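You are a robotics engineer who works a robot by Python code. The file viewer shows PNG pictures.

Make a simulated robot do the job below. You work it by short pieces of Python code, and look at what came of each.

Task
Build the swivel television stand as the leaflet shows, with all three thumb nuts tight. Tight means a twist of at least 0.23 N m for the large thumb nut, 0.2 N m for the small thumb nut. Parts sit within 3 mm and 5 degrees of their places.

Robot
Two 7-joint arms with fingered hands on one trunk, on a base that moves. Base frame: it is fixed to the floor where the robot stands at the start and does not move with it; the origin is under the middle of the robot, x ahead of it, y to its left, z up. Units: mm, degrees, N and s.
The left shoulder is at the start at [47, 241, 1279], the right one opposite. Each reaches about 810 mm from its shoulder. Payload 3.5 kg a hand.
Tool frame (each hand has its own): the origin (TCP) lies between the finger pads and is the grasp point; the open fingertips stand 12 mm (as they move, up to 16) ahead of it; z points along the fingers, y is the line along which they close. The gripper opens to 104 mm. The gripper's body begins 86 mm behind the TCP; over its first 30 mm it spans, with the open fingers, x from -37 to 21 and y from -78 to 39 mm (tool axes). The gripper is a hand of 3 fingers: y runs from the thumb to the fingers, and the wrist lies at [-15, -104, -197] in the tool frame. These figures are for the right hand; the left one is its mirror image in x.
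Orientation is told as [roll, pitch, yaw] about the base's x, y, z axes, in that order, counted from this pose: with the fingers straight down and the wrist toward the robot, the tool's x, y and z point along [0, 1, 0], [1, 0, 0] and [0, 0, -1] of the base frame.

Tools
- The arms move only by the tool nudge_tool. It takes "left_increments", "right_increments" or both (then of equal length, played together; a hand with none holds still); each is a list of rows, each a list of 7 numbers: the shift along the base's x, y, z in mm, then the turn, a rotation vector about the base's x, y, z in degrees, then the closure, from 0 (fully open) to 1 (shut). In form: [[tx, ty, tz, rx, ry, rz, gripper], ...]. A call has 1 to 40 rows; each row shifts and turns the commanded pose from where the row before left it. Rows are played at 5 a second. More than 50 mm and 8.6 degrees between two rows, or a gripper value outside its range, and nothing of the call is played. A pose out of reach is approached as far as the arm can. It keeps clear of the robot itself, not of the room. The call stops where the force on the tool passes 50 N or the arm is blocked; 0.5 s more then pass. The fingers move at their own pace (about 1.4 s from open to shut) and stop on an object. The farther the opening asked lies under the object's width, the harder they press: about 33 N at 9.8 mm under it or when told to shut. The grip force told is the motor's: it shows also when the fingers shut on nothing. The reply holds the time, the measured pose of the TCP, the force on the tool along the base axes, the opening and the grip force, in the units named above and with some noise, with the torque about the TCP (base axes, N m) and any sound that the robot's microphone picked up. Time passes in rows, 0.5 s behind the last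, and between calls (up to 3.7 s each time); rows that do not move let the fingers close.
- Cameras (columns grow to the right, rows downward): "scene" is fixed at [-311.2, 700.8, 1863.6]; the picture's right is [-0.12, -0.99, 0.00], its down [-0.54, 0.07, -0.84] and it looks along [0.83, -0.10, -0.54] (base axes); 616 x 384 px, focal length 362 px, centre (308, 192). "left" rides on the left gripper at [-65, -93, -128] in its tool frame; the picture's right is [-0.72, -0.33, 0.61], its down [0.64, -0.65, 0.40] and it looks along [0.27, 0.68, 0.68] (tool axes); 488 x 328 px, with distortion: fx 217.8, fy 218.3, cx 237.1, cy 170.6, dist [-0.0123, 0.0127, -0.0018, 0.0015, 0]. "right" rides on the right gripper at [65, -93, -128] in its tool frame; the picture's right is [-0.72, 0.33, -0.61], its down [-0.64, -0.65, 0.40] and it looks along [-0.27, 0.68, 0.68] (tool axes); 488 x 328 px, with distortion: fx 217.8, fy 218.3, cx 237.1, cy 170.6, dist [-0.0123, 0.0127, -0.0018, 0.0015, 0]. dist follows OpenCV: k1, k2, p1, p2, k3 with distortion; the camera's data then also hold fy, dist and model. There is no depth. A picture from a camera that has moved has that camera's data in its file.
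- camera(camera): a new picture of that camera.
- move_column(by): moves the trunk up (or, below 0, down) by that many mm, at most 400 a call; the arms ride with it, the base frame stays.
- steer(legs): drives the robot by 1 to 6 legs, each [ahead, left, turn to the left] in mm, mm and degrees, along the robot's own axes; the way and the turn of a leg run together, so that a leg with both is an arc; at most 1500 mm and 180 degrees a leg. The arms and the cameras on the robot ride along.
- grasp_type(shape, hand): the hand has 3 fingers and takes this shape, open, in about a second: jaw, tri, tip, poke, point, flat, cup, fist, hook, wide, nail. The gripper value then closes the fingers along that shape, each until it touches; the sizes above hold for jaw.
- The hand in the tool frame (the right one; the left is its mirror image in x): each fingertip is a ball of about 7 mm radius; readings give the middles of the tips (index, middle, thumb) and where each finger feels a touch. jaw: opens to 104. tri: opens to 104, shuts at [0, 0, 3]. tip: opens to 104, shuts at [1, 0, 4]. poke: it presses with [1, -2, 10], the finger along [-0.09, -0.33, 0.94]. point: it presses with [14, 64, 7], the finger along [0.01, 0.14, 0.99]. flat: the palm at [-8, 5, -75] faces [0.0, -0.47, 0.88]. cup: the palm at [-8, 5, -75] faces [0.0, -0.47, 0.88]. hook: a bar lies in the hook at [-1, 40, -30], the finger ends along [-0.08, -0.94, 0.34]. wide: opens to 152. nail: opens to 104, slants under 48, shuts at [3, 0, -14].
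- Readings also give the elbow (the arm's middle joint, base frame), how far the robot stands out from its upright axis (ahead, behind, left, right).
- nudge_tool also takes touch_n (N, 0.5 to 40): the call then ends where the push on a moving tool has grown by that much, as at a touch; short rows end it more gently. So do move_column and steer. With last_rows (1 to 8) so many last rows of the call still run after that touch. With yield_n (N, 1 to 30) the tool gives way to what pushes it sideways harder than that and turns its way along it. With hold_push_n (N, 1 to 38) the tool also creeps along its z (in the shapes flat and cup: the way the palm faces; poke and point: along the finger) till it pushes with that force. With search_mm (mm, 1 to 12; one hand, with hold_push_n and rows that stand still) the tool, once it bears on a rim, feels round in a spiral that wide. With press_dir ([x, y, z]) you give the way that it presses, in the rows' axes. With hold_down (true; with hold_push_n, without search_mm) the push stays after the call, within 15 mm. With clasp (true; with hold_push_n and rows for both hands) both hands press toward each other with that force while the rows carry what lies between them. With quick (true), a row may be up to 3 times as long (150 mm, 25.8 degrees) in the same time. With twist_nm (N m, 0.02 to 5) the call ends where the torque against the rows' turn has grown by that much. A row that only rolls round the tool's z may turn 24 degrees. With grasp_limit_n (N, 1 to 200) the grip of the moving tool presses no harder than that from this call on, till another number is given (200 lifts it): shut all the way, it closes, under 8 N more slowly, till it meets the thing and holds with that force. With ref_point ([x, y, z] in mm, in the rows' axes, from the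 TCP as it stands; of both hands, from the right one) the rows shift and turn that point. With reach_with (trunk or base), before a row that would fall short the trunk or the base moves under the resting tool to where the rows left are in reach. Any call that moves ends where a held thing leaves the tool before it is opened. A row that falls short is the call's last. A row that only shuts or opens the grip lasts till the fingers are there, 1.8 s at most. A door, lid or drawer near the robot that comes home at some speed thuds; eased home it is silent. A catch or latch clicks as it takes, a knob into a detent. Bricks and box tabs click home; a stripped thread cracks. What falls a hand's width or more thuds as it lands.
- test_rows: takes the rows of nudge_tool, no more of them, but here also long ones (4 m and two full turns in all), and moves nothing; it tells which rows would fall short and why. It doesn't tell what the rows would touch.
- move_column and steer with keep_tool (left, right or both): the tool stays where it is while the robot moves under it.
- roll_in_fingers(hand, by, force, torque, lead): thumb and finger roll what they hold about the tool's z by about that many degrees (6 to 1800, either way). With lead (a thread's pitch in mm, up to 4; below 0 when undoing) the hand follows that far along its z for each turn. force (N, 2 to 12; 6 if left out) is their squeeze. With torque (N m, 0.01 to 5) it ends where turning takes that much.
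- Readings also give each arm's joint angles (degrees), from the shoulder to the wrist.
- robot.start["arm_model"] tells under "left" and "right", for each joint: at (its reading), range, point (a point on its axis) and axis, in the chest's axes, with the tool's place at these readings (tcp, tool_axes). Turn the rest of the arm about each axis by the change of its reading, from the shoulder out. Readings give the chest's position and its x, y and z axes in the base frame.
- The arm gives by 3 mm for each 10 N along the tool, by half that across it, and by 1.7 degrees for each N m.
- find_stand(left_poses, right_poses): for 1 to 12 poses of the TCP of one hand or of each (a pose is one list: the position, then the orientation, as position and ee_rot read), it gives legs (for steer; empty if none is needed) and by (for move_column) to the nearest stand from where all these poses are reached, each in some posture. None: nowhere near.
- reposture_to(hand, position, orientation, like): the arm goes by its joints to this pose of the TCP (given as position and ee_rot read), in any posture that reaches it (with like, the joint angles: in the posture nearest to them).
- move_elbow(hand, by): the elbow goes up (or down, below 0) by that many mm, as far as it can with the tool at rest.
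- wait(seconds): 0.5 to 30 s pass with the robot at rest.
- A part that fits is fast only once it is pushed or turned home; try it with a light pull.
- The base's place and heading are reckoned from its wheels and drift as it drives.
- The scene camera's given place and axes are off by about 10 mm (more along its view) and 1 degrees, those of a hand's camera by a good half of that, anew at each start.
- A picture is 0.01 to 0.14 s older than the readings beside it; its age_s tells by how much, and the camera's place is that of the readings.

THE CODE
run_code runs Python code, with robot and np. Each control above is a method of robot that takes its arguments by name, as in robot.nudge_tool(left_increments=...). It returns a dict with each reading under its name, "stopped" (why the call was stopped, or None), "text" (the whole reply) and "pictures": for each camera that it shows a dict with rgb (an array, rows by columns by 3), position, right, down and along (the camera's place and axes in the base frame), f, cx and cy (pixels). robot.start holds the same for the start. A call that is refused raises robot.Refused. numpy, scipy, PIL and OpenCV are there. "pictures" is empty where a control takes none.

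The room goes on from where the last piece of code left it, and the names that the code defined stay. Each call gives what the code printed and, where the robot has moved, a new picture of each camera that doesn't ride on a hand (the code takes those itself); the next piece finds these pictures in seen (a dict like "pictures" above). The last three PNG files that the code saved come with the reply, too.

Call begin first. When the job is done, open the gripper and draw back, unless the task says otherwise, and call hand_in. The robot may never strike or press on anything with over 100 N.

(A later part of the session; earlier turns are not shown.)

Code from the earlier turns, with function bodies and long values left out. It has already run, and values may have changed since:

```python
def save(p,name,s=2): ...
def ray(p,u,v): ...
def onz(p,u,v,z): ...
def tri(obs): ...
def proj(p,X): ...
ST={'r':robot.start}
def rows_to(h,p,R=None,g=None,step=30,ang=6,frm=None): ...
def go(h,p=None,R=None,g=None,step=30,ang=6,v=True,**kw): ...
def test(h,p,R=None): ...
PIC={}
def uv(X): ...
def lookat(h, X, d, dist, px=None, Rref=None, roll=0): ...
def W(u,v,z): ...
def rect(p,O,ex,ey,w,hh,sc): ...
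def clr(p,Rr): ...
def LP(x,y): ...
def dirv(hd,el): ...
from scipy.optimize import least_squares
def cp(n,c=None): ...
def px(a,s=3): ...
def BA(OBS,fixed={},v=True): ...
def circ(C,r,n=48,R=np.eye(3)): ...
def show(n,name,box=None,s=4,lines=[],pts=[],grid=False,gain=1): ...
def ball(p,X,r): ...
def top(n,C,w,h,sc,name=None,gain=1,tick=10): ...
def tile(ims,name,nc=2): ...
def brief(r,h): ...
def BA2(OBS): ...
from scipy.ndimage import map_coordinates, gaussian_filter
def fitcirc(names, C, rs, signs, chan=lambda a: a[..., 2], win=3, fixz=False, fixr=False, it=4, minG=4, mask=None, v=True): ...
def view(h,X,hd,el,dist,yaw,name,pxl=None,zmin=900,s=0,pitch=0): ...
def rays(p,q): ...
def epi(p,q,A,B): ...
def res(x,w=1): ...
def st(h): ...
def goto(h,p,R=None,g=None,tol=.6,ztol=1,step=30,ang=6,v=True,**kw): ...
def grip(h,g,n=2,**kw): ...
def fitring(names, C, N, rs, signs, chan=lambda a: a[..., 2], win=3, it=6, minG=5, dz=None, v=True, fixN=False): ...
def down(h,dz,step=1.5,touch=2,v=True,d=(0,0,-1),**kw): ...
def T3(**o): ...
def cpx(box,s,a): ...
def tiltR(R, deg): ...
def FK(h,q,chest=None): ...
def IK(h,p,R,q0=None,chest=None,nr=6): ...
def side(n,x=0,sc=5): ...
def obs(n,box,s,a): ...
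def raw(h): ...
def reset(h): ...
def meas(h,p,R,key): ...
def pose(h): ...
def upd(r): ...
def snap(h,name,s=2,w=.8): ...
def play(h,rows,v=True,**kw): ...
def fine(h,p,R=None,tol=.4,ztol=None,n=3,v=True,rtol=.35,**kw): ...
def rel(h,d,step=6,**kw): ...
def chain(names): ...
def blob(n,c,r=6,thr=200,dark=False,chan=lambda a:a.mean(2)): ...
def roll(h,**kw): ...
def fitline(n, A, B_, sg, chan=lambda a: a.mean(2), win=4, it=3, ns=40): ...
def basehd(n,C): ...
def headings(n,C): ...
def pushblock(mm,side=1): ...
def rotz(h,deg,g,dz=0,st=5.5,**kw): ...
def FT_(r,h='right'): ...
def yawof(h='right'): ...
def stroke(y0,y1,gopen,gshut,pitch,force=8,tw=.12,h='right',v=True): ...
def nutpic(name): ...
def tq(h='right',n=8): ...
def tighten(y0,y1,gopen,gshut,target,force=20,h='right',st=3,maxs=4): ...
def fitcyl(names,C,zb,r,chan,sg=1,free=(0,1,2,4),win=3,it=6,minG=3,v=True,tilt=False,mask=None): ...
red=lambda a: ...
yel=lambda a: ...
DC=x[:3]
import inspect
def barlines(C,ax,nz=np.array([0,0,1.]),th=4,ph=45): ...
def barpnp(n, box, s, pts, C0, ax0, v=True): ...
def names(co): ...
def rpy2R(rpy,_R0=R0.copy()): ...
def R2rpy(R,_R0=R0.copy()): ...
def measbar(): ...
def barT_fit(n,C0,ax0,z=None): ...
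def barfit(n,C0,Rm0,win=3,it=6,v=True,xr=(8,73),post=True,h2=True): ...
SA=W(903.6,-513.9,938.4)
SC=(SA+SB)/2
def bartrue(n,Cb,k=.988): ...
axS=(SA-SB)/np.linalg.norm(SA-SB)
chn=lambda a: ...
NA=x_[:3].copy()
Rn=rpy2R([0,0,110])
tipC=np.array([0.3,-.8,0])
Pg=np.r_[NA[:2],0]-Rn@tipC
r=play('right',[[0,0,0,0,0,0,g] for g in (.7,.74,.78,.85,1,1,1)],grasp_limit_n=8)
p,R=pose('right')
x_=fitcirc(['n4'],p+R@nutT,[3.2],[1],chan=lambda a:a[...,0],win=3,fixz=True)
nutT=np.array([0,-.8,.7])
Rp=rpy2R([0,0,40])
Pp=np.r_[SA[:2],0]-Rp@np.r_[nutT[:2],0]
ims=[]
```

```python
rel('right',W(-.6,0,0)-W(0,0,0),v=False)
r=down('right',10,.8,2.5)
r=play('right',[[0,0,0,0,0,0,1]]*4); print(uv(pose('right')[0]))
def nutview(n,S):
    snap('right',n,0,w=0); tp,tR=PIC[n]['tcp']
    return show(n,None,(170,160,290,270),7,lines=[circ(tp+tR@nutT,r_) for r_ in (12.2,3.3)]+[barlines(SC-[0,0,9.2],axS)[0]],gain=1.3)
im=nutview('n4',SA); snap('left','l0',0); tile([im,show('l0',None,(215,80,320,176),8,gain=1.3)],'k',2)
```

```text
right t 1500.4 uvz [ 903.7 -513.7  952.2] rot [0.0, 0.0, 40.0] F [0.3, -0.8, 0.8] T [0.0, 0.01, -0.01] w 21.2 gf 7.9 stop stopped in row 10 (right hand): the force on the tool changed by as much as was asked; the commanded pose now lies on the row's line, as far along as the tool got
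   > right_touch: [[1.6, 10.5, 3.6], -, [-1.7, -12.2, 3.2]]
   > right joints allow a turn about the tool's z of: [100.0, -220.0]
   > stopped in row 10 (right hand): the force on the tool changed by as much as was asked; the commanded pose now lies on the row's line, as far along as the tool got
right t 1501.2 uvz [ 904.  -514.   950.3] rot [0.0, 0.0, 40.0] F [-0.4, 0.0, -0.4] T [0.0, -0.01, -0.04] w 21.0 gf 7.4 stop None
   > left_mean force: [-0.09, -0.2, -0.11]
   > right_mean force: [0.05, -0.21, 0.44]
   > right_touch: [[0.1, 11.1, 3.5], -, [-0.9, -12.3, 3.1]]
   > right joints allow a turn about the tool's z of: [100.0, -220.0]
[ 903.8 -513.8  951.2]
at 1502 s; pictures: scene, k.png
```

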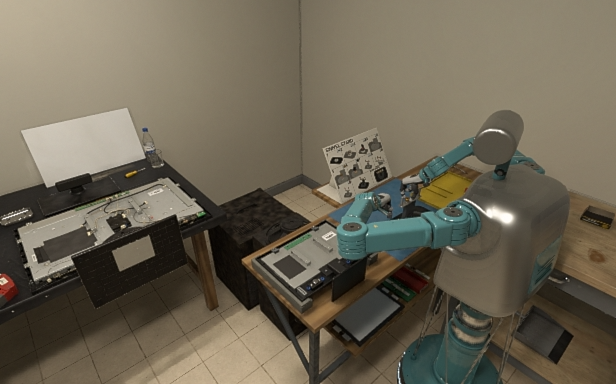

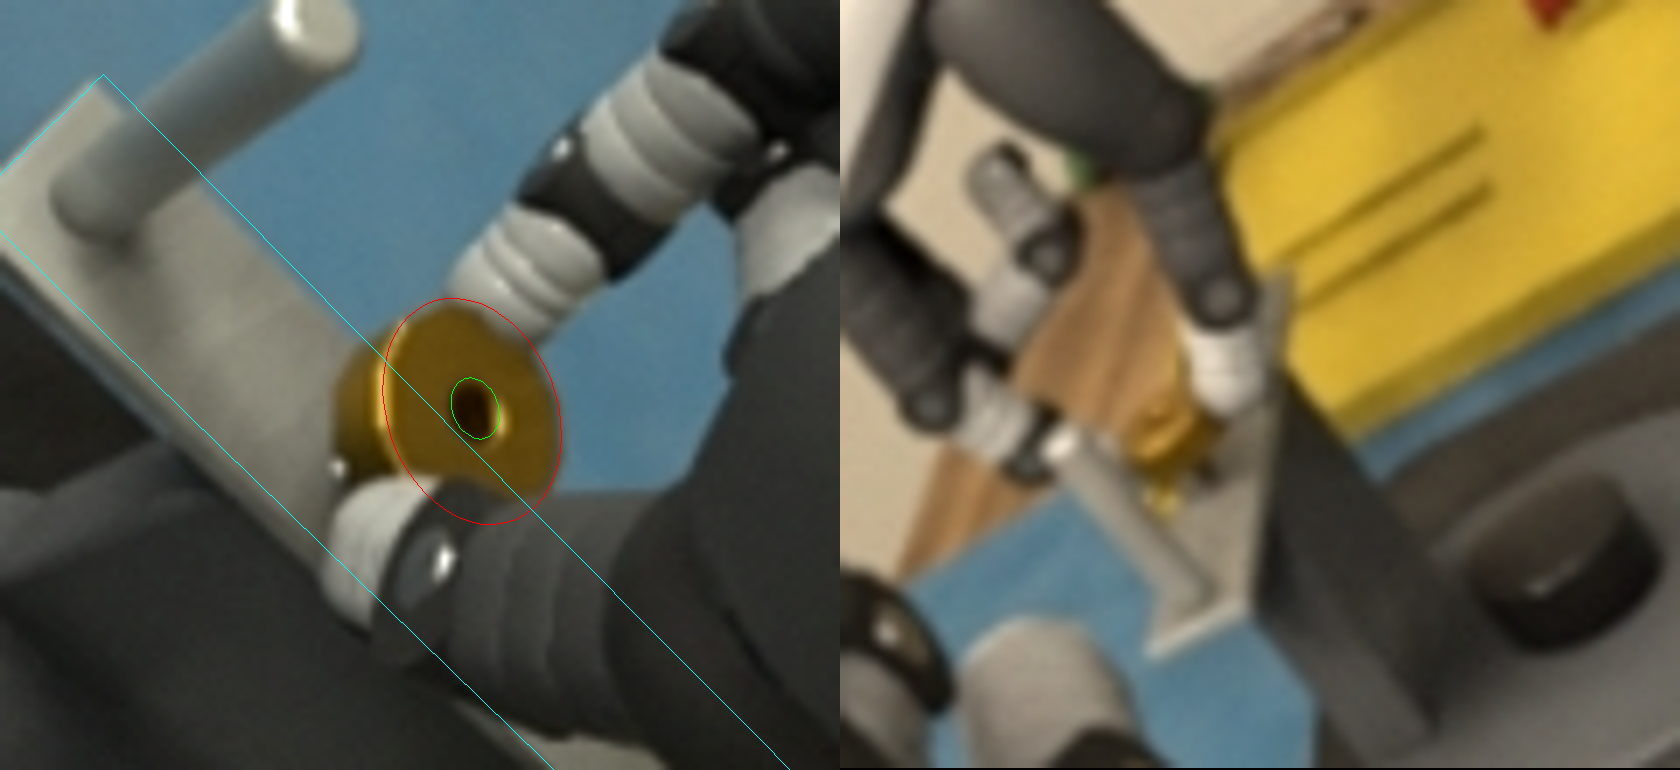

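```python
RmS=np.stack([axS,np.cross([0,0,1],axS),[0,0,1]],1)
def barxy(n,C0=None,Rm=None,v=True,side=1):
    # fits only x,y of the level bar (known height), edges of the visible half
    cam=cp(n); im=gaussian_filter(PIC[n]['rgb'].astype(float)[...,0],.5)
    C0=SC-[0,0,9.2] if C0 is None else C0; Rm=RmS if Rm is None else Rm
    X=[];Nn=[];Tg=[]
    def add(x,nrm,t): X.append(x);Nn.append(np.broadcast_to(nrm,x.shape));Tg.append(np.broadcast_to(t,x.shape))
    xs=np.linspace(45,73,20); add(np.c_[xs,0*xs+12,0*xs],np.array([0,1.,0]),np.array([1.,0,0]))
    xs=np.linspace(42,55,12); add(np.c_[xs,0*xs-12,0*xs],np.array([0,-1.,0]),np.array([1.,0,0]))
    ys=np.linspace(-10,10,14); add(np.c_[0*ys+75.5,ys,0*ys],np.array([1.,0,0]),np.array([0,1.,0]))
    X,Nn,Tg=map(np.concatenate,(X,Nn,Tg)); x=np.zeros(2); t=np.arange(-3.5,3.51,.1)
    Wd=lambda x,Y:C0+np.r_[x,0]+Y@Rm.T
    for _ in range(5):
        q=proj(cam,Wd(x,X)); tt=proj(cam,Wd(x,X+Tg*.1))-q; nn=np.stack([tt[:,1],-tt[:,0]],1); nn/=np.linalg.norm(nn,axis=1)[:,None]
        nn*=np.sign(np.sum(nn*(proj(cam,Wd(x,X+Nn*.1))-q),1))[:,None]
        S_=q[:,None]+t[None,:,None]*nn[:,None]; f=lambda Z:map_coordinates(im,[Z[...,1],Z[...,0]],order=3,mode='nearest')
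        g=-(f(S_+.5*nn[:,None])-f(S_-.5*nn[:,None])); k=g.argmax(1); ok=(g.max(1)>4)&(k>0)&(k<len(t)-1); Q=S_[np.arange(len(k)),k]
        s=least_squares(lambda x:np.sum((proj(cam,Wd(x,X[ok]))-Q[ok])*nn[ok],1),x,loss='cauchy',f_scale=.5); x=s.x
    if v: print(n,'bar shift uv',uv(np.r_[x,0]),'tcp',uv(PIC[n]['tcp'][0]),ok.sum(),np.median(abs(s.fun)).round(2))
    return np.r_[x,0]
for n in ('n3','n4'): barxy(n)
for n in ('k0','k2','k4'): barxy(n)
print('stud seen in n3',uv(onz(cp('n3'),*cpx((150,150),6,(372,477)),938.4)),'SA',uv(SA))
tp,tR=PIC['n4']['tcp']; x_=fitcirc(['n4'],tp+tR@nutT,[3.1],[1],chan=lambda a:a[...,0],win=2,fixz=True); print(tR.T@(x_[:3]-tp))
```

```text
n3 bar shift uv [-1.6 -0.   0. ] tcp [ 903.8 -513.9  975.2] 46 0.1
n4 bar shift uv [-1.5 -0.   0. ] tcp [ 904.1 -514.   951.5] 46 0.2
k0 bar shift uv [ 0.4 -0.7  0. ] tcp [ 910.9 -606.3 1036.4] 39 0.13
k2 bar shift uv [-0.3  0.9  0. ] tcp [ 939.5 -598.1 1007.9] 40 0.19
k4 bar shift uv [0.2 0.5 0. ] tcp [ 899.1 -604.  1025.6] 42 0.11
stud seen in n3 [ 902.8 -514.4  938.4] SA [ 903.6 -513.9  938.4]
circle [ 902.6 -513.9  950.8] r [3.] n 73 med 0.08
[ 0.2 -1.5  0.7]
at 1502 s; pictures: none, as the robot has not moved
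```

```python
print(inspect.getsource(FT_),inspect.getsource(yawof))
r=play('right',[[0,0,0,0,0,0,1]]*6,hold_push_n=3,v=False); print(uv(pose('right')[0]),FT_(r))
for k in range(1):
    r=rotz('right',24,1,st=4,hold_push_n=3,v=False); print(yawof('right'),uv(pose('right')[0]),FT_(r),r['stopped'])
    r=rotz('right',-64,1,st=4,hold_push_n=3,twist_nm=.12,v=False); print(yawof('right'),uv(pose('right')[0]),FT_(r),r['stopped'])
r=play('right',[[0,0,0,0,0,0,1]]*4); print(uv(pose('right')[0]))
im=nutview('n4',SA); snap('left','l0',0); tile([im,show('l0',None,(215,80,320,176),8,gain=1.3)],'k',2)
```

```text
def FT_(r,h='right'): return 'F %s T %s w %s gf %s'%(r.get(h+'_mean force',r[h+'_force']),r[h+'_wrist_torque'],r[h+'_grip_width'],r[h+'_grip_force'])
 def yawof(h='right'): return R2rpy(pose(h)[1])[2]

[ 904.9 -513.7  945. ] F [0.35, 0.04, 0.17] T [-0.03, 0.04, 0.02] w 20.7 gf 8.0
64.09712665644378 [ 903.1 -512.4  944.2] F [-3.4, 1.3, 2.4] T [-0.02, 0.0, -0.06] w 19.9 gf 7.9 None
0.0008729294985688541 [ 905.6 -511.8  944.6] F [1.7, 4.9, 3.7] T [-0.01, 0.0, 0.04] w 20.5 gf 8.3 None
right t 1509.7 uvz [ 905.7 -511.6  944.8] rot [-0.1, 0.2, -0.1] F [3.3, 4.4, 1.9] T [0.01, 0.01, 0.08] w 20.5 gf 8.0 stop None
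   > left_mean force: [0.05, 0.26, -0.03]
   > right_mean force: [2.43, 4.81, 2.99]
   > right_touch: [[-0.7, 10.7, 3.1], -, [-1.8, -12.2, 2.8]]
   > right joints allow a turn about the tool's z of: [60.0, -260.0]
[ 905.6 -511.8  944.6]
at 1511 s; pictures: scene, k.png
```

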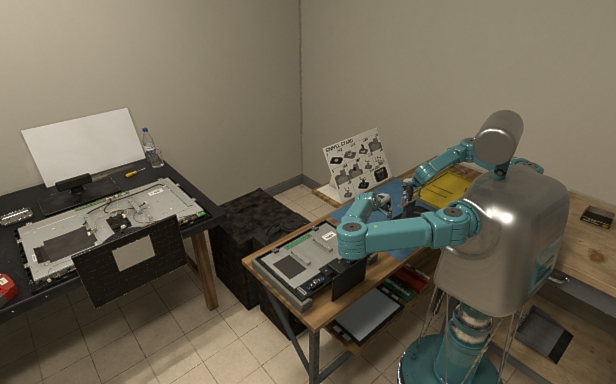

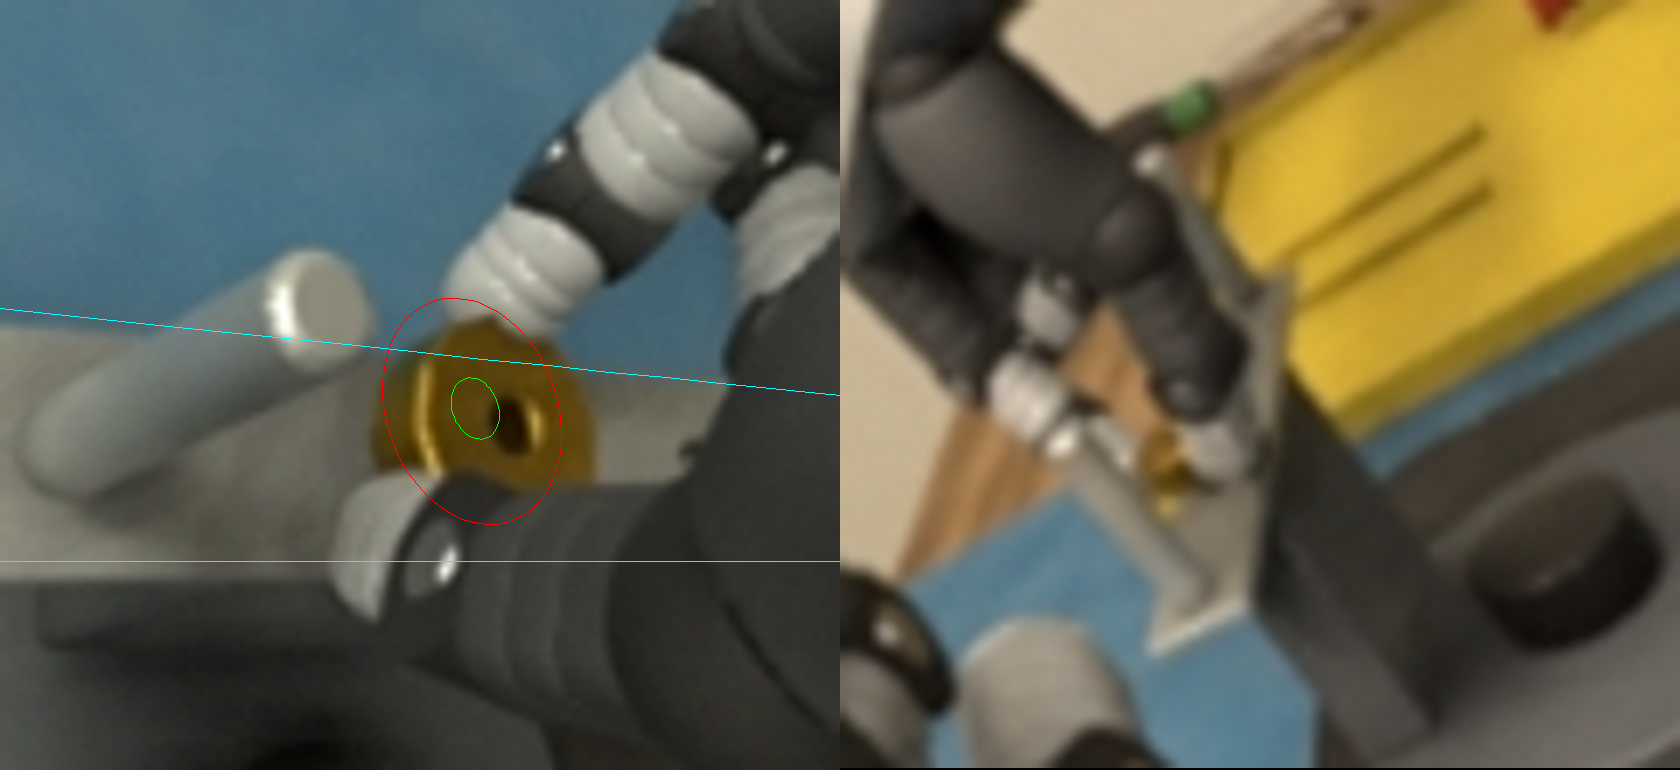

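```python
r=play('right',[[0,0,0,0,0,0,g] for g in (.8,.72,.66,.66,.66)])
snap('right','n0',0)
r=rotz('right',32,.66,touch_n=4,v=False); snap('right','n1',0)
r=rotz('right',30,.66,touch_n=4,v=False); snap('right','n2',0)
r=rotz('right',-30,.66,touch_n=4,v=False)
rel('right',[0,0,60],step=10,v=False); snap('right','n3',0)
view('right',SA,70,50,170,70,'n4',zmin=990)
x_=fitcirc(['n0','n1','n2','n3','n4'],W(903,-514,944),[3.1],[1],chan=lambda a:a[...,0],win=4,it=6)
ims=[]
for n in ['n0','n1','n2','n3','n4']:
    q=proj(cp(n),x_[:3])[0].astype(int); ims.append(show(n,None,(q[0]-35,q[1]-35,q[0]+35,q[1]+35),7,lines=[circ(x_[:3],3.1),circ(x_[:3],12.2),circ(np.r_[x_[:2],929.2],12.2)],gain=1.3))
tile(ims,'k',3)
```

```text
right t 1513.5 uvz [ 906.  -511.4  945. ] rot [-0.1, 0.2, -0.1] F [0.4, 0.2, -0.2] T [0.0, 0.02, -0.03] w 37.1 gf 0.1 stop None
   > left_mean force: [-0.06, -0.09, 0.11]
   > right_mean force: [0.06, 0.15, 0.16]
   > right joints allow a turn about the tool's z of: [60.0, -260.0]
circle [ 902.6 -515.   945.5] r [3.] n 360 med 0.2
at 1526 s; pictures: scene, k.png
```

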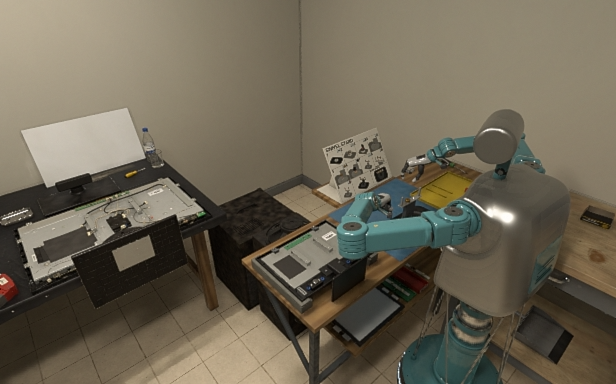

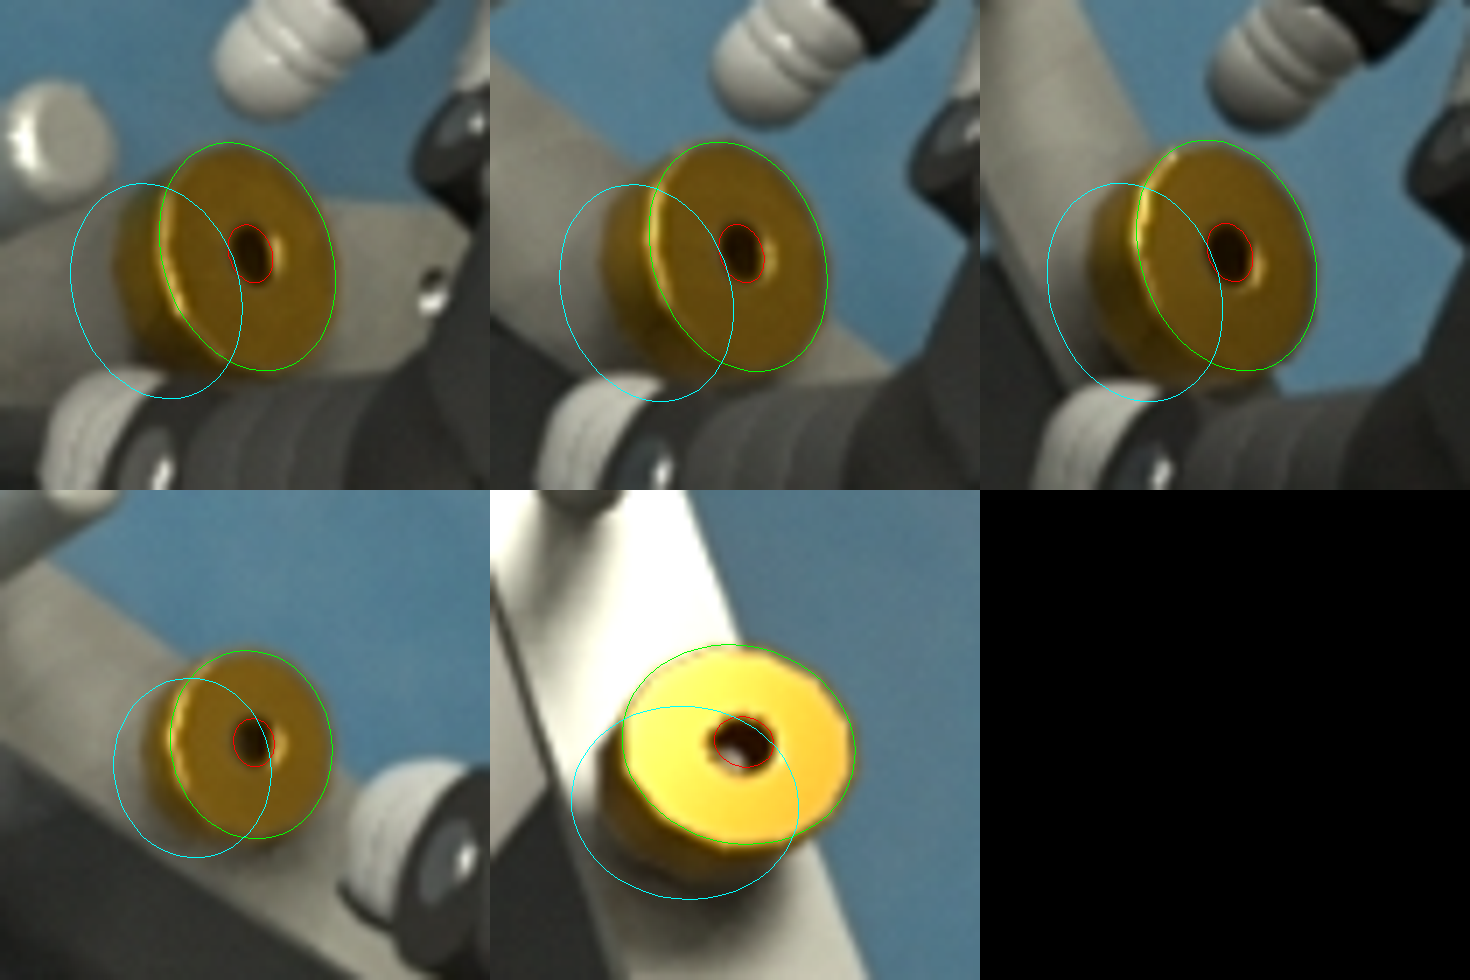

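```python
AX=x_[:3].copy(); tipC=np.array([0.4,-.9,0])
def axpose(A,z,yaw):
    R_=rpy2R([0,0,yaw]); return np.r_[A[:2],z]-R_@tipC,R_
def arcrows(A,z0,z1,y0,y1,g,stp=7.5,p_start=None):
    n=int(np.ceil(abs(y1-y0)/stp)); P=[axpose(A,z0+(z1-z0)*i/n,y0+(y1-y0)*i/n)[0] for i in range(n+1)]
    e=np.zeros(3) if p_start is None else (P[0]-p_start)/n
    return [[*map(float,P[i+1]-P[i]+e),0,0,float((y1-y0)/n),g] for i in range(n)]
def sounds(*rs): return [l for x in rs for l in x['text'].split('\n') if 'sound' in l or 'hear' in l]
def stroke2(A,z,y0=62,y1=2,gopen=.68,force=8,tw=.1,pitch=1.0,h='right',v=True):
    p,R=pose(h); y=yawof(h)
    if abs(y-y0)>1:
        r=play(h,arcrows(A,z,z,y,y0,gopen,p_start=p),touch_n=4,v=False)
        if r['stopped']: print('STOP back',r['stopped']); return r,'hit'
    fine(h,*axpose(A,z,y0),tol=.7,ztol=.8,n=1,v=False,rtol=.6)
    r0=play(h,[[0,0,0,0,0,0,1]]*4,grasp_limit_n=force,v=False)
    r=play(h,arcrows(A,z,z-pitch*abs(y1-y0)/360,y0,y1,1,6),twist_nm=tw,v=False); st_=r['stopped']
    r2=play(h,[[0,0,0,0,0,0,1]]*3,v=False)
    tx=lambda r:[t and (t[0],t[2]) for t in (r.get(h+'_touch') or [])][::2]
    if v: print('yaw',r2[h+'_ee_rot'][2],uv(pose(h)[0]),'F0',r0[h+'_mean force'],tx(r0),'| F',r2[h+'_mean force'],'tz',r[h+'_wrist_torque'][2],r2[h+'_wrist_torque'][2],tx(r2),r2[h+'_grip_width'],'TWIST' if st_ else '',sounds(r0,r,r2))
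    if st_: return r2,'twist'
    play(h,[[0,0,0,0,0,0,gopen]]*2,v=False); return r2,None
def nutz(A,z0,n='nz',sh=False):
    snap('right',n,0,w=.3); x=fitcirc([n],np.r_[A[:2],z0],[3.1],[1],chan=lambda a:a[...,0],win=3.5,fixz=True,v=False)
    o=cp(n)['position']; d=x[:3]-o; k=np.dot(A[:2]-o[:2],d[:2])/np.dot(d[:2],d[:2]); X=o+k*d
    print('   nut top z %.1f, off axis %.1f'%(X[2],np.cross(d[:2]/np.linalg.norm(d[:2]),X[:2]-A[:2]))); return X[2]
go('right',AX+[0,0,75],rpy2R([0,0,45]),.68,v=False)
goto('right',*axpose(AX,965,45),step=12,v=False)
goto('right',*axpose(AX,944.5,45),step=5,tol=.4,touch_n=3)
zn=nutz(AX,945.5); zt=944.5
for i in range(6):
    r,why=stroke2(AX,zt); zt-=1/6
    if why: break
zn=nutz(AX,zn)
```

```text
right t 1531.1 uvz [ 902.5 -516.4  944.9] rot [0.0, 0.1, 45.4] F [0.0, 0.5, 0.0] T [0.01, 0.0, -0.03] w 32.2 gf 0.0 stop None
   > right joints allow a turn about the tool's z of: [110.0, -220.0]
   fine 1 err [0. 0. 0.]
Traceback (most recent call last):
  File "code147", line 30, in <module>
    zn=nutz(AX,945.5); zt=944.5
  File "code147", line 24, in nutz
    snap('right',n,0,w=.3); x=fitcirc([n],np.r_[A[:2],z0],[3.1],[1],chan=lambda a:a[...,0],win=3.5,fixz=True,v=False)
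    ~~~~^^^^^^^^^^^^^^^^^^
  File "code66", line 43, in snap
    if w: upd(robot.wait(seconds=w))
              ~~~~~~~~~~^^^^^^^^^^^
Refused: 0.3 is not a number from 0.5 to 30
at 1531 s; pictures: scene
```

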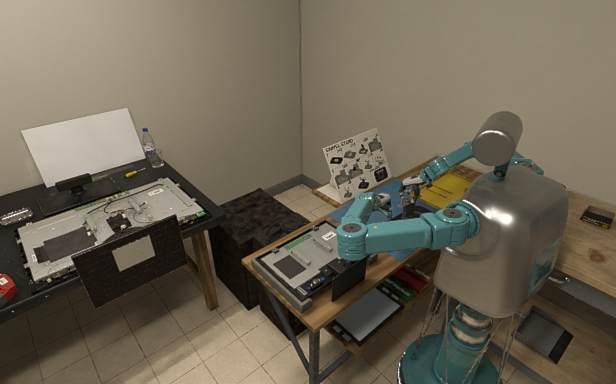

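```python
def nutz(A,z0,n='nz',sh=False):
    snap('right',n,0,w=.5); x=fitcirc([n],np.r_[A[:2],z0],[3.1],[1],chan=lambda a:a[...,0],win=3.5,fixz=True,v=False)
    o=cp(n)['position']; d=x[:3]-o; k=np.dot(A[:2]-o[:2],d[:2])/np.dot(d[:2],d[:2]); X=o+k*d; u_=d[:2]/np.linalg.norm(d[:2]); w_=X[:2]-A[:2]
    print('   nut top z %.1f, off axis %.1f'%(X[2],u_[0]*w_[1]-u_[1]*w_[0])); return X[2]
zn=nutz(AX,945.5); zt=944.5
for i in range(6):
    r,why=stroke2(AX,zt); zt-=1/6
    if why: break
zn=nutz(AX,zn)
```

```text
nut top z 945.1, off axis 0.9
yaw 1.5 [ 901.3 -515.6  943. ] F0 [-0.62, -1.21, 0.21] [(0.1, 4.6), (1.1, 3.4)] | F [-3.85, 1.69, 0.03] tz 0.03 0.02 [(0.0, 4.0), (0.6, 2.8)] 18.4  []
yaw 2.4 [ 904.1 -516.1  944.9] F0 [0.19, 0.18, 0.04] [(1.1, 4.0), (-0.3, 3.1)] | F [1.31, -0.52, 0.19] tz 0.01 0.03 [(0.4, 4.8), (-0.5, 3.0)] 18.8  []
yaw 1.8 [ 904.5 -516.   943.3] F0 [1.04, 0.9, 0.16] [(1.0, 3.5), (-1.0, 2.9)] | F [2.54, 1.48, 0.04] tz 0.03 0.0 [(1.1, 4.2), (-1.0, 3.3)] 19.7  []
yaw 1.9 [ 903.  -515.8  944.1] F0 [-0.31, -0.22, 0.13] [(-1.8, 4.0), (-1.0, 3.5)] | F [1.63, 0.48, 0.03] tz -0.01 0.02 [(0.5, 4.1), (0.2, 3.6)] 20.3  []
yaw 2.2 [ 902.7 -515.7  943.1] F0 [-0.23, 0.41, 0.03] [(-1.4, 4.3), (-2.1, 3.2)] | F [1.63, 0.5, -0.16] tz -0.03 0.0 [(-0.3, 4.9), (0.1, 2.9)] 19.7  []
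yaw 2.2 [ 904.1 -515.7  943.7] F0 [0.18, -0.13, 0.14] [(0.8, 4.0), (-0.9, 3.1)] | F [0.49, -0.01, 0.38] tz 0.03 0.02 [(-0.1, 3.8), (-0.1, 2.4)] 20.0  []
   nut top z 944.2, off axis 0.5
at 1587 s; pictures: scene
```

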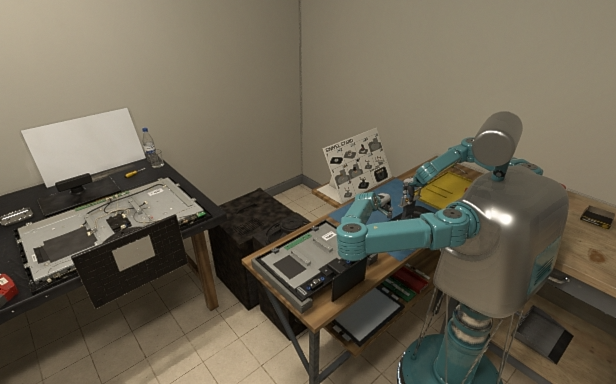

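```python
for i in range(18):
    r,why=stroke2(AX,max(zt,941.3)); zt-=1/6
    if why: break
    if i%6==5: zn=nutz(AX,zn-1)
print(why,zt)
```

```text
yaw 2.1 [ 902.5 -516.3  944. ] F0 [0.07, 0.33, -0.01] [(0.2, 3.9), (-0.6, 3.2)] | F [2.28, 0.8, 0.5] tz -0.01 0.02 [(1.3, 4.8), (0.3, 2.7)] 15.7  []
yaw 2.0 [ 903.3 -515.1  944.2] F0 [-0.62, -0.31, -0.04] [(-0.9, 4.4), (-1.8, 3.1)] | F [-1.07, -0.75, 0.23] tz 0.04 0.02 [(0.4, 4.6), (0.8, 2.7)] 21.5  []
yaw 2.1 [ 904.  -515.9  944.1] F0 [0.35, -0.17, 0.4] [(1.7, 3.6), (-1.2, 3.7)] | F [2.34, 0.34, 0.06] tz 0.03 0.01 [(0.5, 4.1), (0.8, 2.7)] 20.2  []
yaw 1.7 [ 902.8 -515.3  942.5] F0 [0.44, 0.36, 0.23] [(1.0, 3.8), (-0.8, 3.5)] | F [2.45, 1.78, 0.08] tz 0.04 0.02 [(1.4, 5.2), (-0.1, 3.2)] 16.5  []
yaw 2.1 [ 902.7 -516.   942.4] F0 [0.0, 0.12, 0.31] [(-0.8, 3.9), (-0.8, 3.0)] | F [-0.28, -0.23, 0.46] tz 0.07 -0.03 [(-0.7, 4.5), (-0.3, 3.1)] 17.6  []
yaw 1.9 [ 902.  -515.7  941.1] F0 [-0.02, 0.82, 0.28] [(0.3, 3.8), (-0.8, 3.0)] | F [2.29, 0.84, 0.19] tz 0.02 0.01 [(-0.1, 4.0), (1.0, 2.3)] 20.0  []
   nut top z 942.7, off axis -0.1
yaw 2.4 [ 904.5 -517.1  942.9] F0 [0.38, 0.21, 0.15] [(0.7, 3.9), (-1.4, 3.4)] | F [0.46, -0.44, 0.55] tz 0.02 0.01 [(1.4, 4.0), (-1.0, 2.4)] 18.4  []
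yaw 1.7 [ 903.8 -516.5  942. ] F0 [0.55, 0.44, 0.01] [(0.2, 4.0), (0.0, 2.8)] | F [0.36, 0.15, 0.22] tz 0.02 0.05 [(0.4, 4.5), (-1.1, 3.0)] 18.2  []
yaw 1.7 [ 903.  -516.1  942.2] F0 [0.55, 0.94, -0.13] [(0.7, 3.2), (-0.9, 2.4)] | F [2.53, 2.35, 0.15] tz 0.04 0.04 [(1.3, 3.4), (0.4, 2.5)] 18.0  []
yaw 2.2 [ 902.9 -515.1  941.4] F0 [0.09, 0.34, -0.12] [(-0.9, 3.1), (0.7, 2.6)] | F [1.78, 1.2, 0.22] tz -0.01 0.0 [(0.5, 3.5), (-0.6, 3.0)] 19.6  []
yaw 1.8 [ 903.3 -517.2  941.2] F0 [0.37, 0.27, 0.07] [(0.6, 4.5), (-1.3, 1.4)] | F [2.59, -0.71, 0.13] tz 0.04 0.0 [(2.2, 3.0), (1.1, 2.1)] 22.4  []
yaw 1.8 [ 903.5 -516.7  941.9] F0 [-0.15, 0.39, 0.04] [(-0.7, 4.1), (-1.6, 2.9)] | F [0.26, -0.21, 0.45] tz 0.0 -0.01 [(-0.2, 3.9), (-0.3, 2.1)] 19.2  []
   nut top z 943.0, off axis -0.8
yaw 2.3 [ 902.7 -516.4  939.6] F0 [0.12, -0.12, 0.33] [(1.1, 4.2), (-0.6, 2.2)] | F [0.32, -0.68, 0.14] tz -0.01 0.04 [(0.6, 3.1), (-0.9, 2.6)] 17.5  []
yaw 1.7 [ 902.1 -516.6  941.4] F0 [0.35, 0.4, 0.0] [(0.8, 5.2), (-0.9, 2.2)] | F [1.21, 1.31, 0.37] tz 0.01 0.03 [(1.0, 4.5), (0.6, 2.9)] 16.2  []
yaw 2.1 [ 903.  -516.7  939.9] F0 [0.11, -0.05, 0.14] [(1.2, 3.6), (-1.0, 2.8)] | F [-0.03, -0.84, -0.27] tz 0.04 0.06 [(1.3, 2.9), (-0.2, 2.3)] 21.6  []
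yaw 2.4 [ 902.2 -515.2  941.8] F0 [-0.4, 0.19, 0.16] [(-0.6, 4.4), (-0.7, 2.1)] | F [2.09, 0.83, 0.2] tz 0.04 0.05 [(0.3, 3.6), (0.7, 3.1)] 17.9  []
yaw 2.0 [ 902.4 -515.6  940.7] F0 [0.22, 0.42, 0.13] [(0.5, 3.8), (-1.3, 2.9)] | F [2.22, 0.75, 0.06] tz 0.0 0.03 [(1.2, 3.5), (-1.1, 2.9)] 17.9  []
yaw 1.8 [ 902.3 -516.5  939.8] F0 [-0.47, 0.04, 0.13] [(0.3, 4.0), (-1.3, 2.6)] | F [-0.45, -0.11, -0.09] tz 0.01 0.01 [(1.1, 4.2), (-0.7, 3.1)] 19.8  []
   nut top z 941.8, off axis 0.2
None 940.5000000000009
at 1756 s; pictures: scene
```

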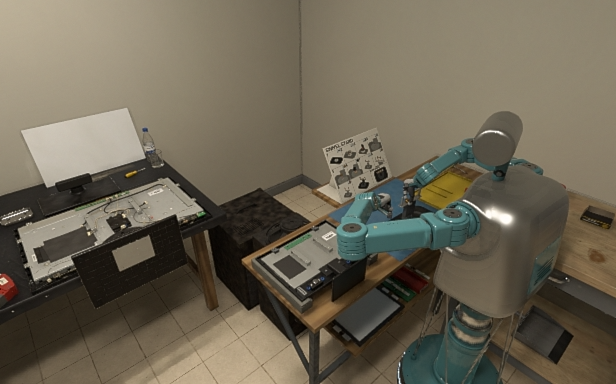

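```python
for i in range(10):
    r,why=stroke2(AX,941.0,tw=.09)
    if why or r['right_wrist_torque'][2]>.08: break
    if i%5==4: zn=nutz(AX,zn-1)
print(why)
im=nutview('n4',SA); snap('left','l0',0); tile([im,show('l0',None,(215,80,320,176),8,gain=1.3)],'k',2)
```

```text
yaw 2.0 [ 902.3 -516.2  940.1] F0 [-0.15, -0.29, 0.08] [(-0.1, 3.8), (-0.3, 4.2)] | F [-0.98, -0.11, -0.05] tz 0.04 0.0 [(-0.1, 3.4), (-1.3, 2.9)] 18.9  []
yaw 2.1 [ 904.5 -515.9  940.4] F0 [-0.36, 0.55, -0.1] [(0.1, 3.6), (-0.8, 3.2)] | F [-0.35, -1.07, 0.07] tz 0.02 0.03 [(1.2, 4.0), (1.1, 2.0)] 20.6  []
yaw 2.3 [ 904.  -515.3  942.1] F0 [-0.24, 1.33, 0.39] [(-1.3, 4.1), (-2.3, 3.7)] | F [2.8, 5.41, 0.11] tz 0.03 0.03 [(-1.3, 3.6), (-0.5, 2.9)] 18.1  []
yaw 2.1 [ 903.8 -516.4  940.8] F0 [0.04, 0.2, 0.09] [(-0.2, 2.5), (-0.1, 2.5)] | F [0.64, 0.41, 0.26] tz 0.01 -0.02 [(0.2, 2.9), (-0.1, 1.2)] 21.7  []
yaw 2.0 [ 902.6 -515.8  940.7] F0 [0.07, -0.29, 0.18] [(0.3, 4.6), (0.1, 3.1)] | F [1.91, 1.42, 0.31] tz 0.02 0.04 [(-0.3, 4.5), (0.7, 3.6)] 20.2  []
   nut top z 941.6, off axis 0.0
yaw 2.0 [ 901.7 -517.5  940.3] F0 [0.01, 0.24, 0.1] [(0.7, 3.8), (-0.7, 2.7)] | F [0.89, 0.01, 0.38] tz 0.13 0.1 [(0.5, 5.8), (0.3, 3.5)] 18.2 TWIST []
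twist
at 1813 s; pictures: scene, k.png
```

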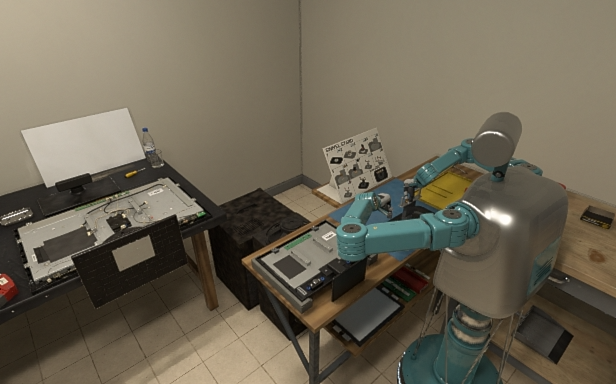

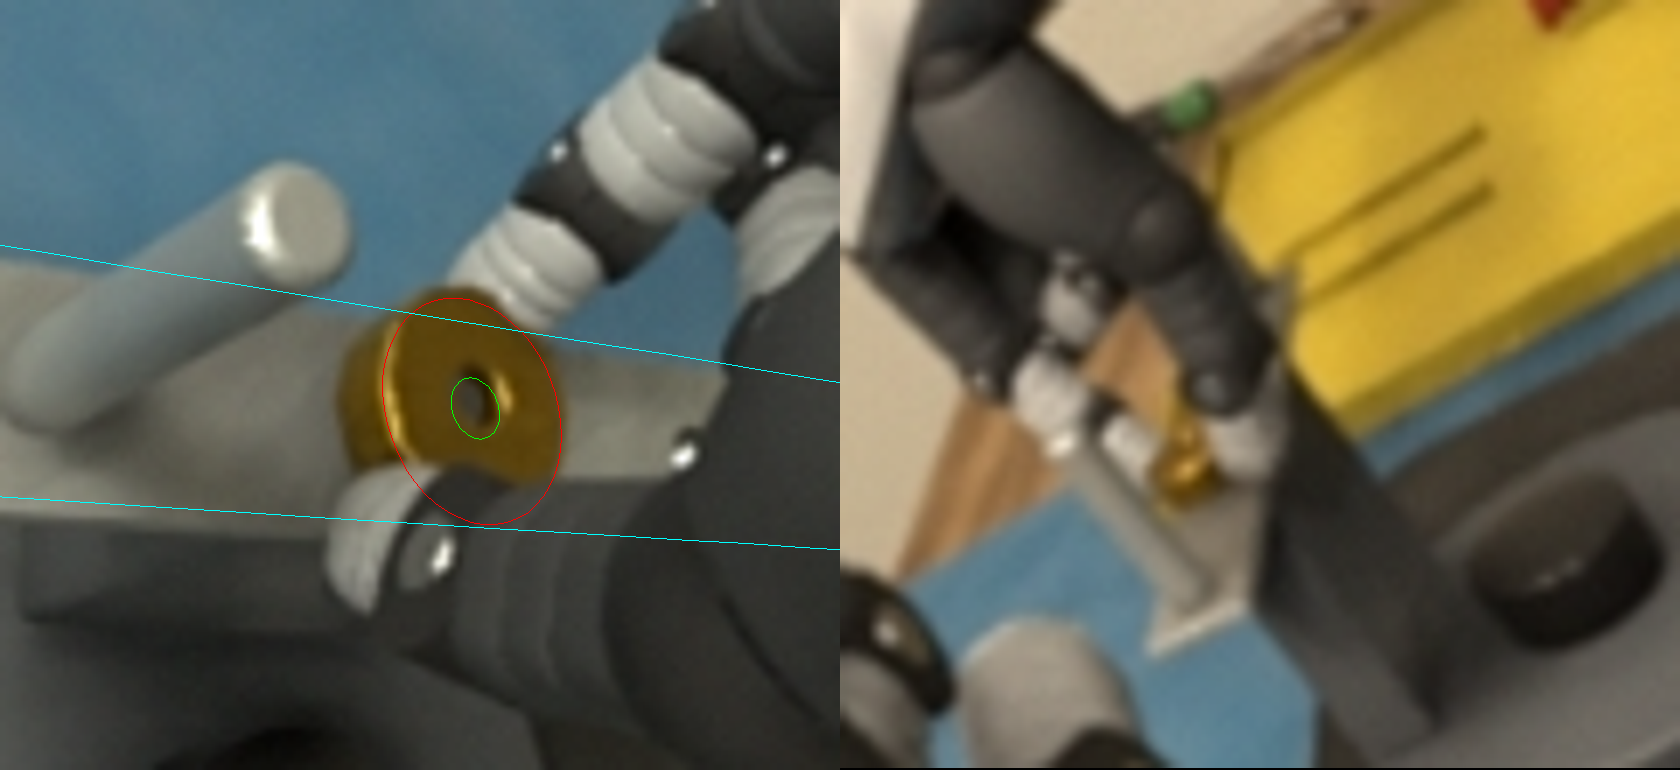

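```python
def tighten2(A,z,target,y0=56,y1=6,gopen=.68,force=22,h='right',stp=3,maxs=3):
    log=[]
    for k in range(maxs):
        play(h,[[0,0,0,0,0,0,gopen]]*2,v=False)
        p,R=pose(h); y=yawof(h)
        if abs(y-y0)>1:
            r=play(h,arcrows(A,z,z,y,y0,gopen,p_start=p),touch_n=4,v=False)
            if r['stopped']: print('STOP',r['stopped']); return log
        T0,F0=tq(h,10)
        fine(h,*axpose(A,z,y0),tol=.5,ztol=.8,n=1,v=False,rtol=.6)
        r=play(h,[[0,0,0,0,0,0,1]]*5,grasp_limit_n=force,v=False); print('closed',FT_(r),r.get(h+'_touch'))
        y=y0
        while y-stp>=y1:
            r=play(h,[[0,0,0,0,0,-stp/2,1]]*2,v=False); y-=stp; T,F=tq(h,6); t=T[2]-T0[2]; log.append(t)
            print(ST['r'][h+'_ee_rot'][2],'Tz %.3f'%t,F,ST['r'][h+'_grip_force'],ST['r'][h+'_grip_width'],ST['r'].get(h+'_touch'),sounds(r))
            if np.linalg.norm(F[:2])>9: print('side force high'); break
            if t>target or r['stopped']:
                T,F=tq(h,16); print('hold Tz %.3f (zero %.3f)'%(T[2]-T0[2],T0[2]))
                if T[2]-T0[2]>target-.015 or r['stopped']: return log
    return log
lg=tighten2(AX,941.0,.27,maxs=2)
```

```text
closed F [0.37, 0.05, 0.08] T [0.0, 0.0, -0.03] w 17.6 gf 22.3 [[0.8, 10.0, 4.1], None, [-0.1, -13.3, 3.5]]
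52.8 Tz 0.025 [ 0.1 -0.   0.1] 22.0 17.3 [[0.5, 9.9, 4.5], None, [0.3, -13.1, 3.4]] []
49.5 Tz 0.092 [-0.3  0.   0.1] 21.9 17.2 [[0.0, 10.0, 3.9], None, [-0.2, -13.6, 2.4]] []
46.8 Tz 0.110 [0.4 0.  0.1] 21.9 17.3 [[-0.3, 9.9, 3.6], None, [-0.6, -13.2, 2.0]] []
43.7 Tz 0.090 [ 2.3 -0.2  0.1] 22.3 17.2 [[1.3, 9.8, 3.4], None, [0.5, -13.2, 2.2]] []
40.9 Tz 0.112 [ 0.9 -0.6 -0. ] 22.1 17.1 [[1.2, 9.8, 4.8], None, [0.5, -12.6, 2.4]] []
37.9 Tz 0.105 [ 0.5 -3.2  0.1] 21.9 17.0 [[1.0, 10.0, 4.3], None, [0.3, -12.8, 2.0]] []
34.8 Tz 0.094 [ 1.2 -3.3 -0.1] 21.8 16.9 [[1.1, 10.1, 3.8], None, [0.9, -11.5, 1.8]] []
31.8 Tz 0.132 [ 0.  -2.6 -0.1] 22.0 16.8 [[0.8, 11.1, 3.8], None, [0.5, -13.1, 2.3]] []
29.0 Tz 0.135 [ 0.3 -0.9 -0. ] 22.0 16.8 [[1.0, 11.3, 3.9], None, [0.9, -12.5, 2.6]] []
25.8 Tz 0.142 [-0.4 -2.6  0.2] 21.5 16.8 [[2.3, 10.5, 4.0], None, [1.1, -13.0, 2.3]] []
23.0 Tz 0.152 [ 0.3 -0.6 -0.1] 21.7 16.8 [[1.7, 10.9, 4.4], None, [1.4, -12.3, 1.3]] []
19.9 Tz 0.170 [ 1.2 -1.2  0. ] 22.3 16.6 [[1.2, 11.6, 3.4], None, [1.4, -11.9, 1.9]] []
17.2 Tz 0.162 [ 0.6 -0.4  0.1] 21.8 16.5 [[0.4, 10.9, 3.5], None, [0.8, -12.3, 2.5]] []
13.9 Tz 0.179 [ 0.7 -0.9  0.1] 22.2 16.1 [[1.3, 11.2, 4.4], None, [0.6, -12.4, 1.3]] []
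11.0 Tz 0.177 [ 1.  -0.6  0.2] 22.3 16.1 [[1.4, 11.7, 3.0], None, [2.5, -11.5, 1.5]] []
8.0 Tz 0.194 [ 1.  -0.8  0.1] 22.1 16.2 [[0.8, 10.7, 4.2], None, [1.2, -12.2, 1.8]] []
closed F [0.63, 0.81, 0.02] T [0.02, -0.02, 0.02] w 15.6 gf 22.1 [[1.0, 10.1, 4.1], None, [1.3, -13.0, 2.7]]
52.8 Tz 0.066 [ 0.2 -0.3  0.1] 21.9 15.0 [[0.6, 10.2, 3.9], None, [0.6, -13.1, 2.6]] []
50.1 Tz 0.151 [ 2.7 -0.2  0. ] 22.2 14.9 [[0.8, 10.0, 4.6], None, [1.2, -13.0, 2.8]] []
47.3 Tz 0.194 [ 3.  -1.3 -0.1] 22.0 14.9 [[1.6, 10.1, 4.3], None, [1.9, -13.3, 3.0]] []
43.9 Tz 0.189 [ 3.6 -1.7  0.1] 22.2 14.8 [[0.3, 9.9, 4.7], None, [3.3, -12.9, 2.9]] []
41.2 Tz 0.213 [ 2.9 -1.1 -0. ] 21.9 14.8 [[0.4, 10.2, 3.9], None, [3.1, -12.7, 3.0]] []
37.9 Tz -0.029 [5.7 8.  0.1] 22.2 0.0 None []
side force high
at 1918 s; pictures: scene
```

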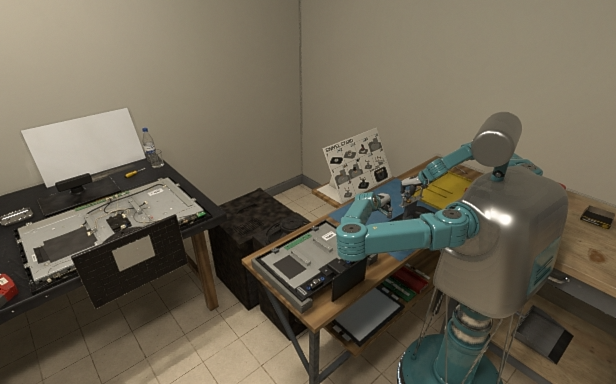

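```python
r=upd(robot.wait(seconds=.5)); brief(r,'right'); print(r['right_fingertips'])
im=nutview('n4',SA); snap('left','l0',0); tile([im,show('l0',None,(215,80,320,176),8,gain=1.3)],'k',2)
```

```text
right t 1918.2 uvz [ 905.9 -513.2  942.2] rot [0.2, -0.1, 37.9] F [3.8, 7.7, 0.3] T [0.02, -0.05, 0.01] w 0.6 gf 22.4 stop None
   > left_mean force: [0.05, -0.29, -0.04]
   > right_mean force: [3.82, 6.94, 0.28]
[[1.3, 7.3, 3.6], [-8.4, -3.8, -52.4], [9.1, 6.8, -1.9]]
at 1919 s; pictures: scene, k.png
```

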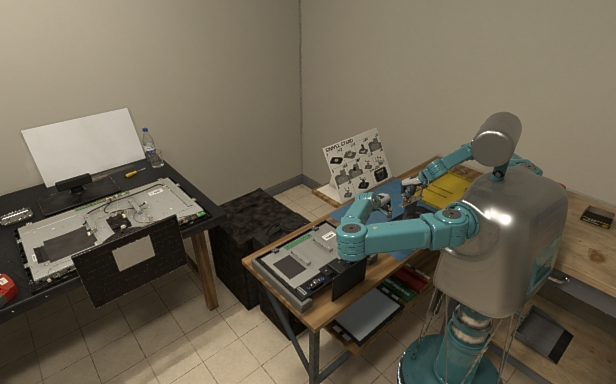

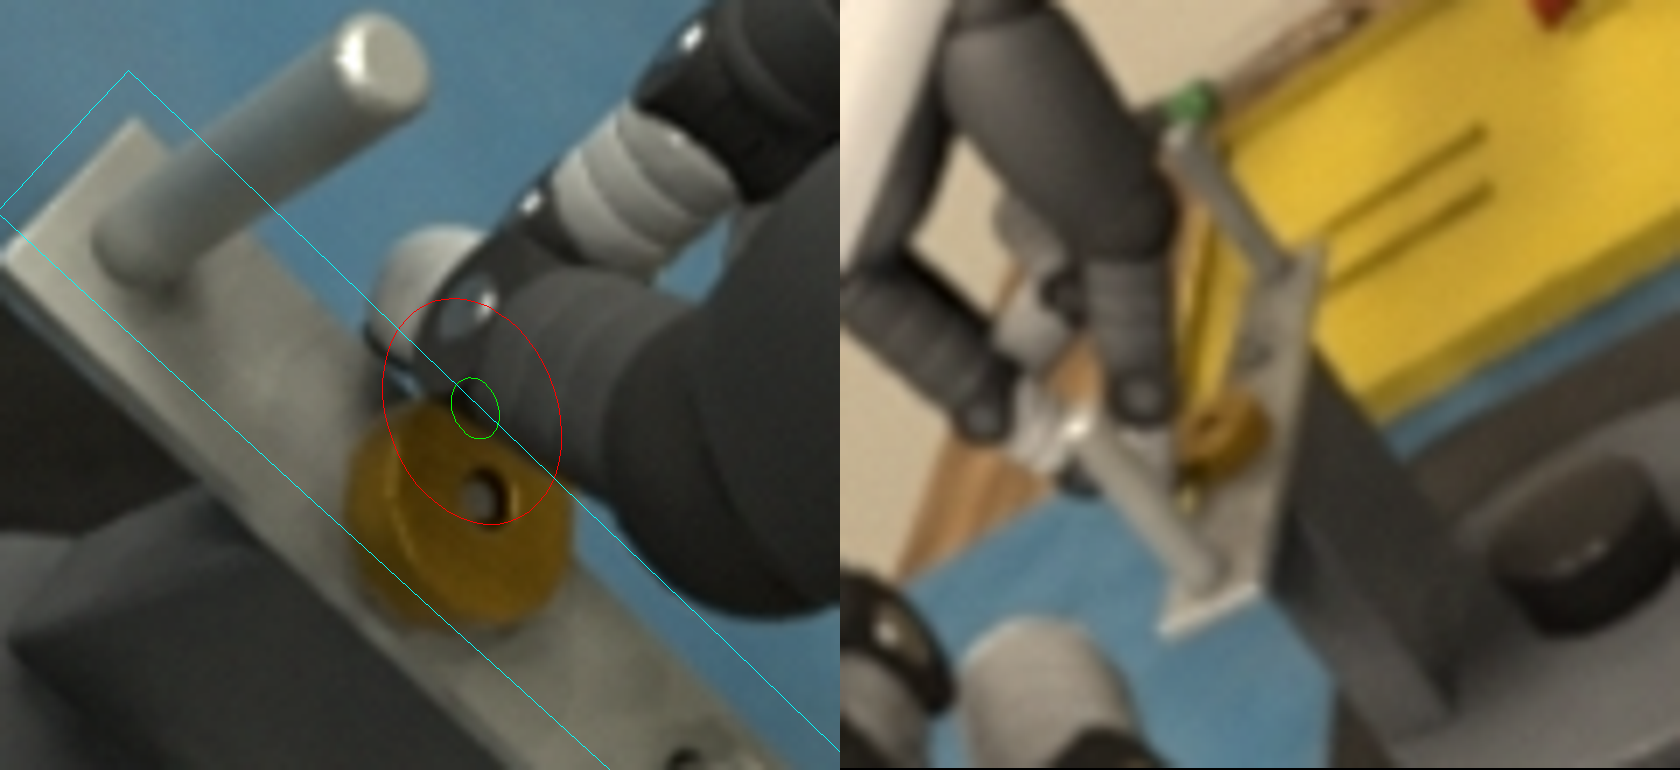

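```python
r=play('right',[[.9,1.6,0,0,0,0,1]]*2+[[0,0,0,0,0,0,1]]*3,grasp_limit_n=6)
r=rel('right',[0,0,20],step=2.5,touch_n=6)
r=rel('right',[0,0,55],step=12,v=False)
r=grip('right',.6,n=3)
view('right',DC,30,85,250,35,'k0',zmin=1000)
show('k0','k0',(20,60,280,300),4,lines=[barlines(SC-[0,0,9.2],axS)[0],circ(AX-[0,0,4.3],3)],gain=1.3)
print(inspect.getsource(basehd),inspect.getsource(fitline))
```

```text
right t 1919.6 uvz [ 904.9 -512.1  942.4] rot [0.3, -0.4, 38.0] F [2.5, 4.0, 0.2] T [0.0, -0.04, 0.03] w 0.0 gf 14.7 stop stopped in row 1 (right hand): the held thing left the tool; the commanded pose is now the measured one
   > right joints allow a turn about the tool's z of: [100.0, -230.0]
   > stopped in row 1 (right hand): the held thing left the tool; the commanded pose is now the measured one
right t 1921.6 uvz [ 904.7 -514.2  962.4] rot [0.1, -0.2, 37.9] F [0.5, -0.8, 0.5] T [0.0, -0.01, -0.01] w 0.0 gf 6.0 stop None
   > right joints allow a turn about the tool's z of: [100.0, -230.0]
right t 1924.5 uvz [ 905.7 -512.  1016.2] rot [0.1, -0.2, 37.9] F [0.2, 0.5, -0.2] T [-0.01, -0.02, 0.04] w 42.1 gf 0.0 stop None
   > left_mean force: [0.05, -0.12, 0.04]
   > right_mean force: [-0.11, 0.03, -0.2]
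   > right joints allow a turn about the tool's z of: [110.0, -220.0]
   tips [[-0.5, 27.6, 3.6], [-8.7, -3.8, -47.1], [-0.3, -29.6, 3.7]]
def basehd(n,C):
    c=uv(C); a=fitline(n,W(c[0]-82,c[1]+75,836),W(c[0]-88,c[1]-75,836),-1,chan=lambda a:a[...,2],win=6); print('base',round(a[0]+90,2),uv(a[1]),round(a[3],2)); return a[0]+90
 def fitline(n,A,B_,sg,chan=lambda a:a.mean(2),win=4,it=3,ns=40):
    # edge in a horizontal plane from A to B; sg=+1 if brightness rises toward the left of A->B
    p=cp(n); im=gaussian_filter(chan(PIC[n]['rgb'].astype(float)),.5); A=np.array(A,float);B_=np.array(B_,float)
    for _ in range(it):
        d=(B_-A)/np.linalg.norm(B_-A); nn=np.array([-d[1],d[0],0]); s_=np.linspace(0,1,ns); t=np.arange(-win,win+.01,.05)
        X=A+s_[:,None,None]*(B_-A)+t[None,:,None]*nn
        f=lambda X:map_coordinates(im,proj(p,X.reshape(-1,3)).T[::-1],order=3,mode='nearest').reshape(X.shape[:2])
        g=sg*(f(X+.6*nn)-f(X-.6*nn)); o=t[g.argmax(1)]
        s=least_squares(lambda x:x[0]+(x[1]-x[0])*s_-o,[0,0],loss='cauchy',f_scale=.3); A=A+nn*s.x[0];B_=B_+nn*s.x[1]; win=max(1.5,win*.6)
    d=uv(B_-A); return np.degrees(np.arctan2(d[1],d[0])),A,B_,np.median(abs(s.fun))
at 1927 s; pictures: scene, k0.png
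```

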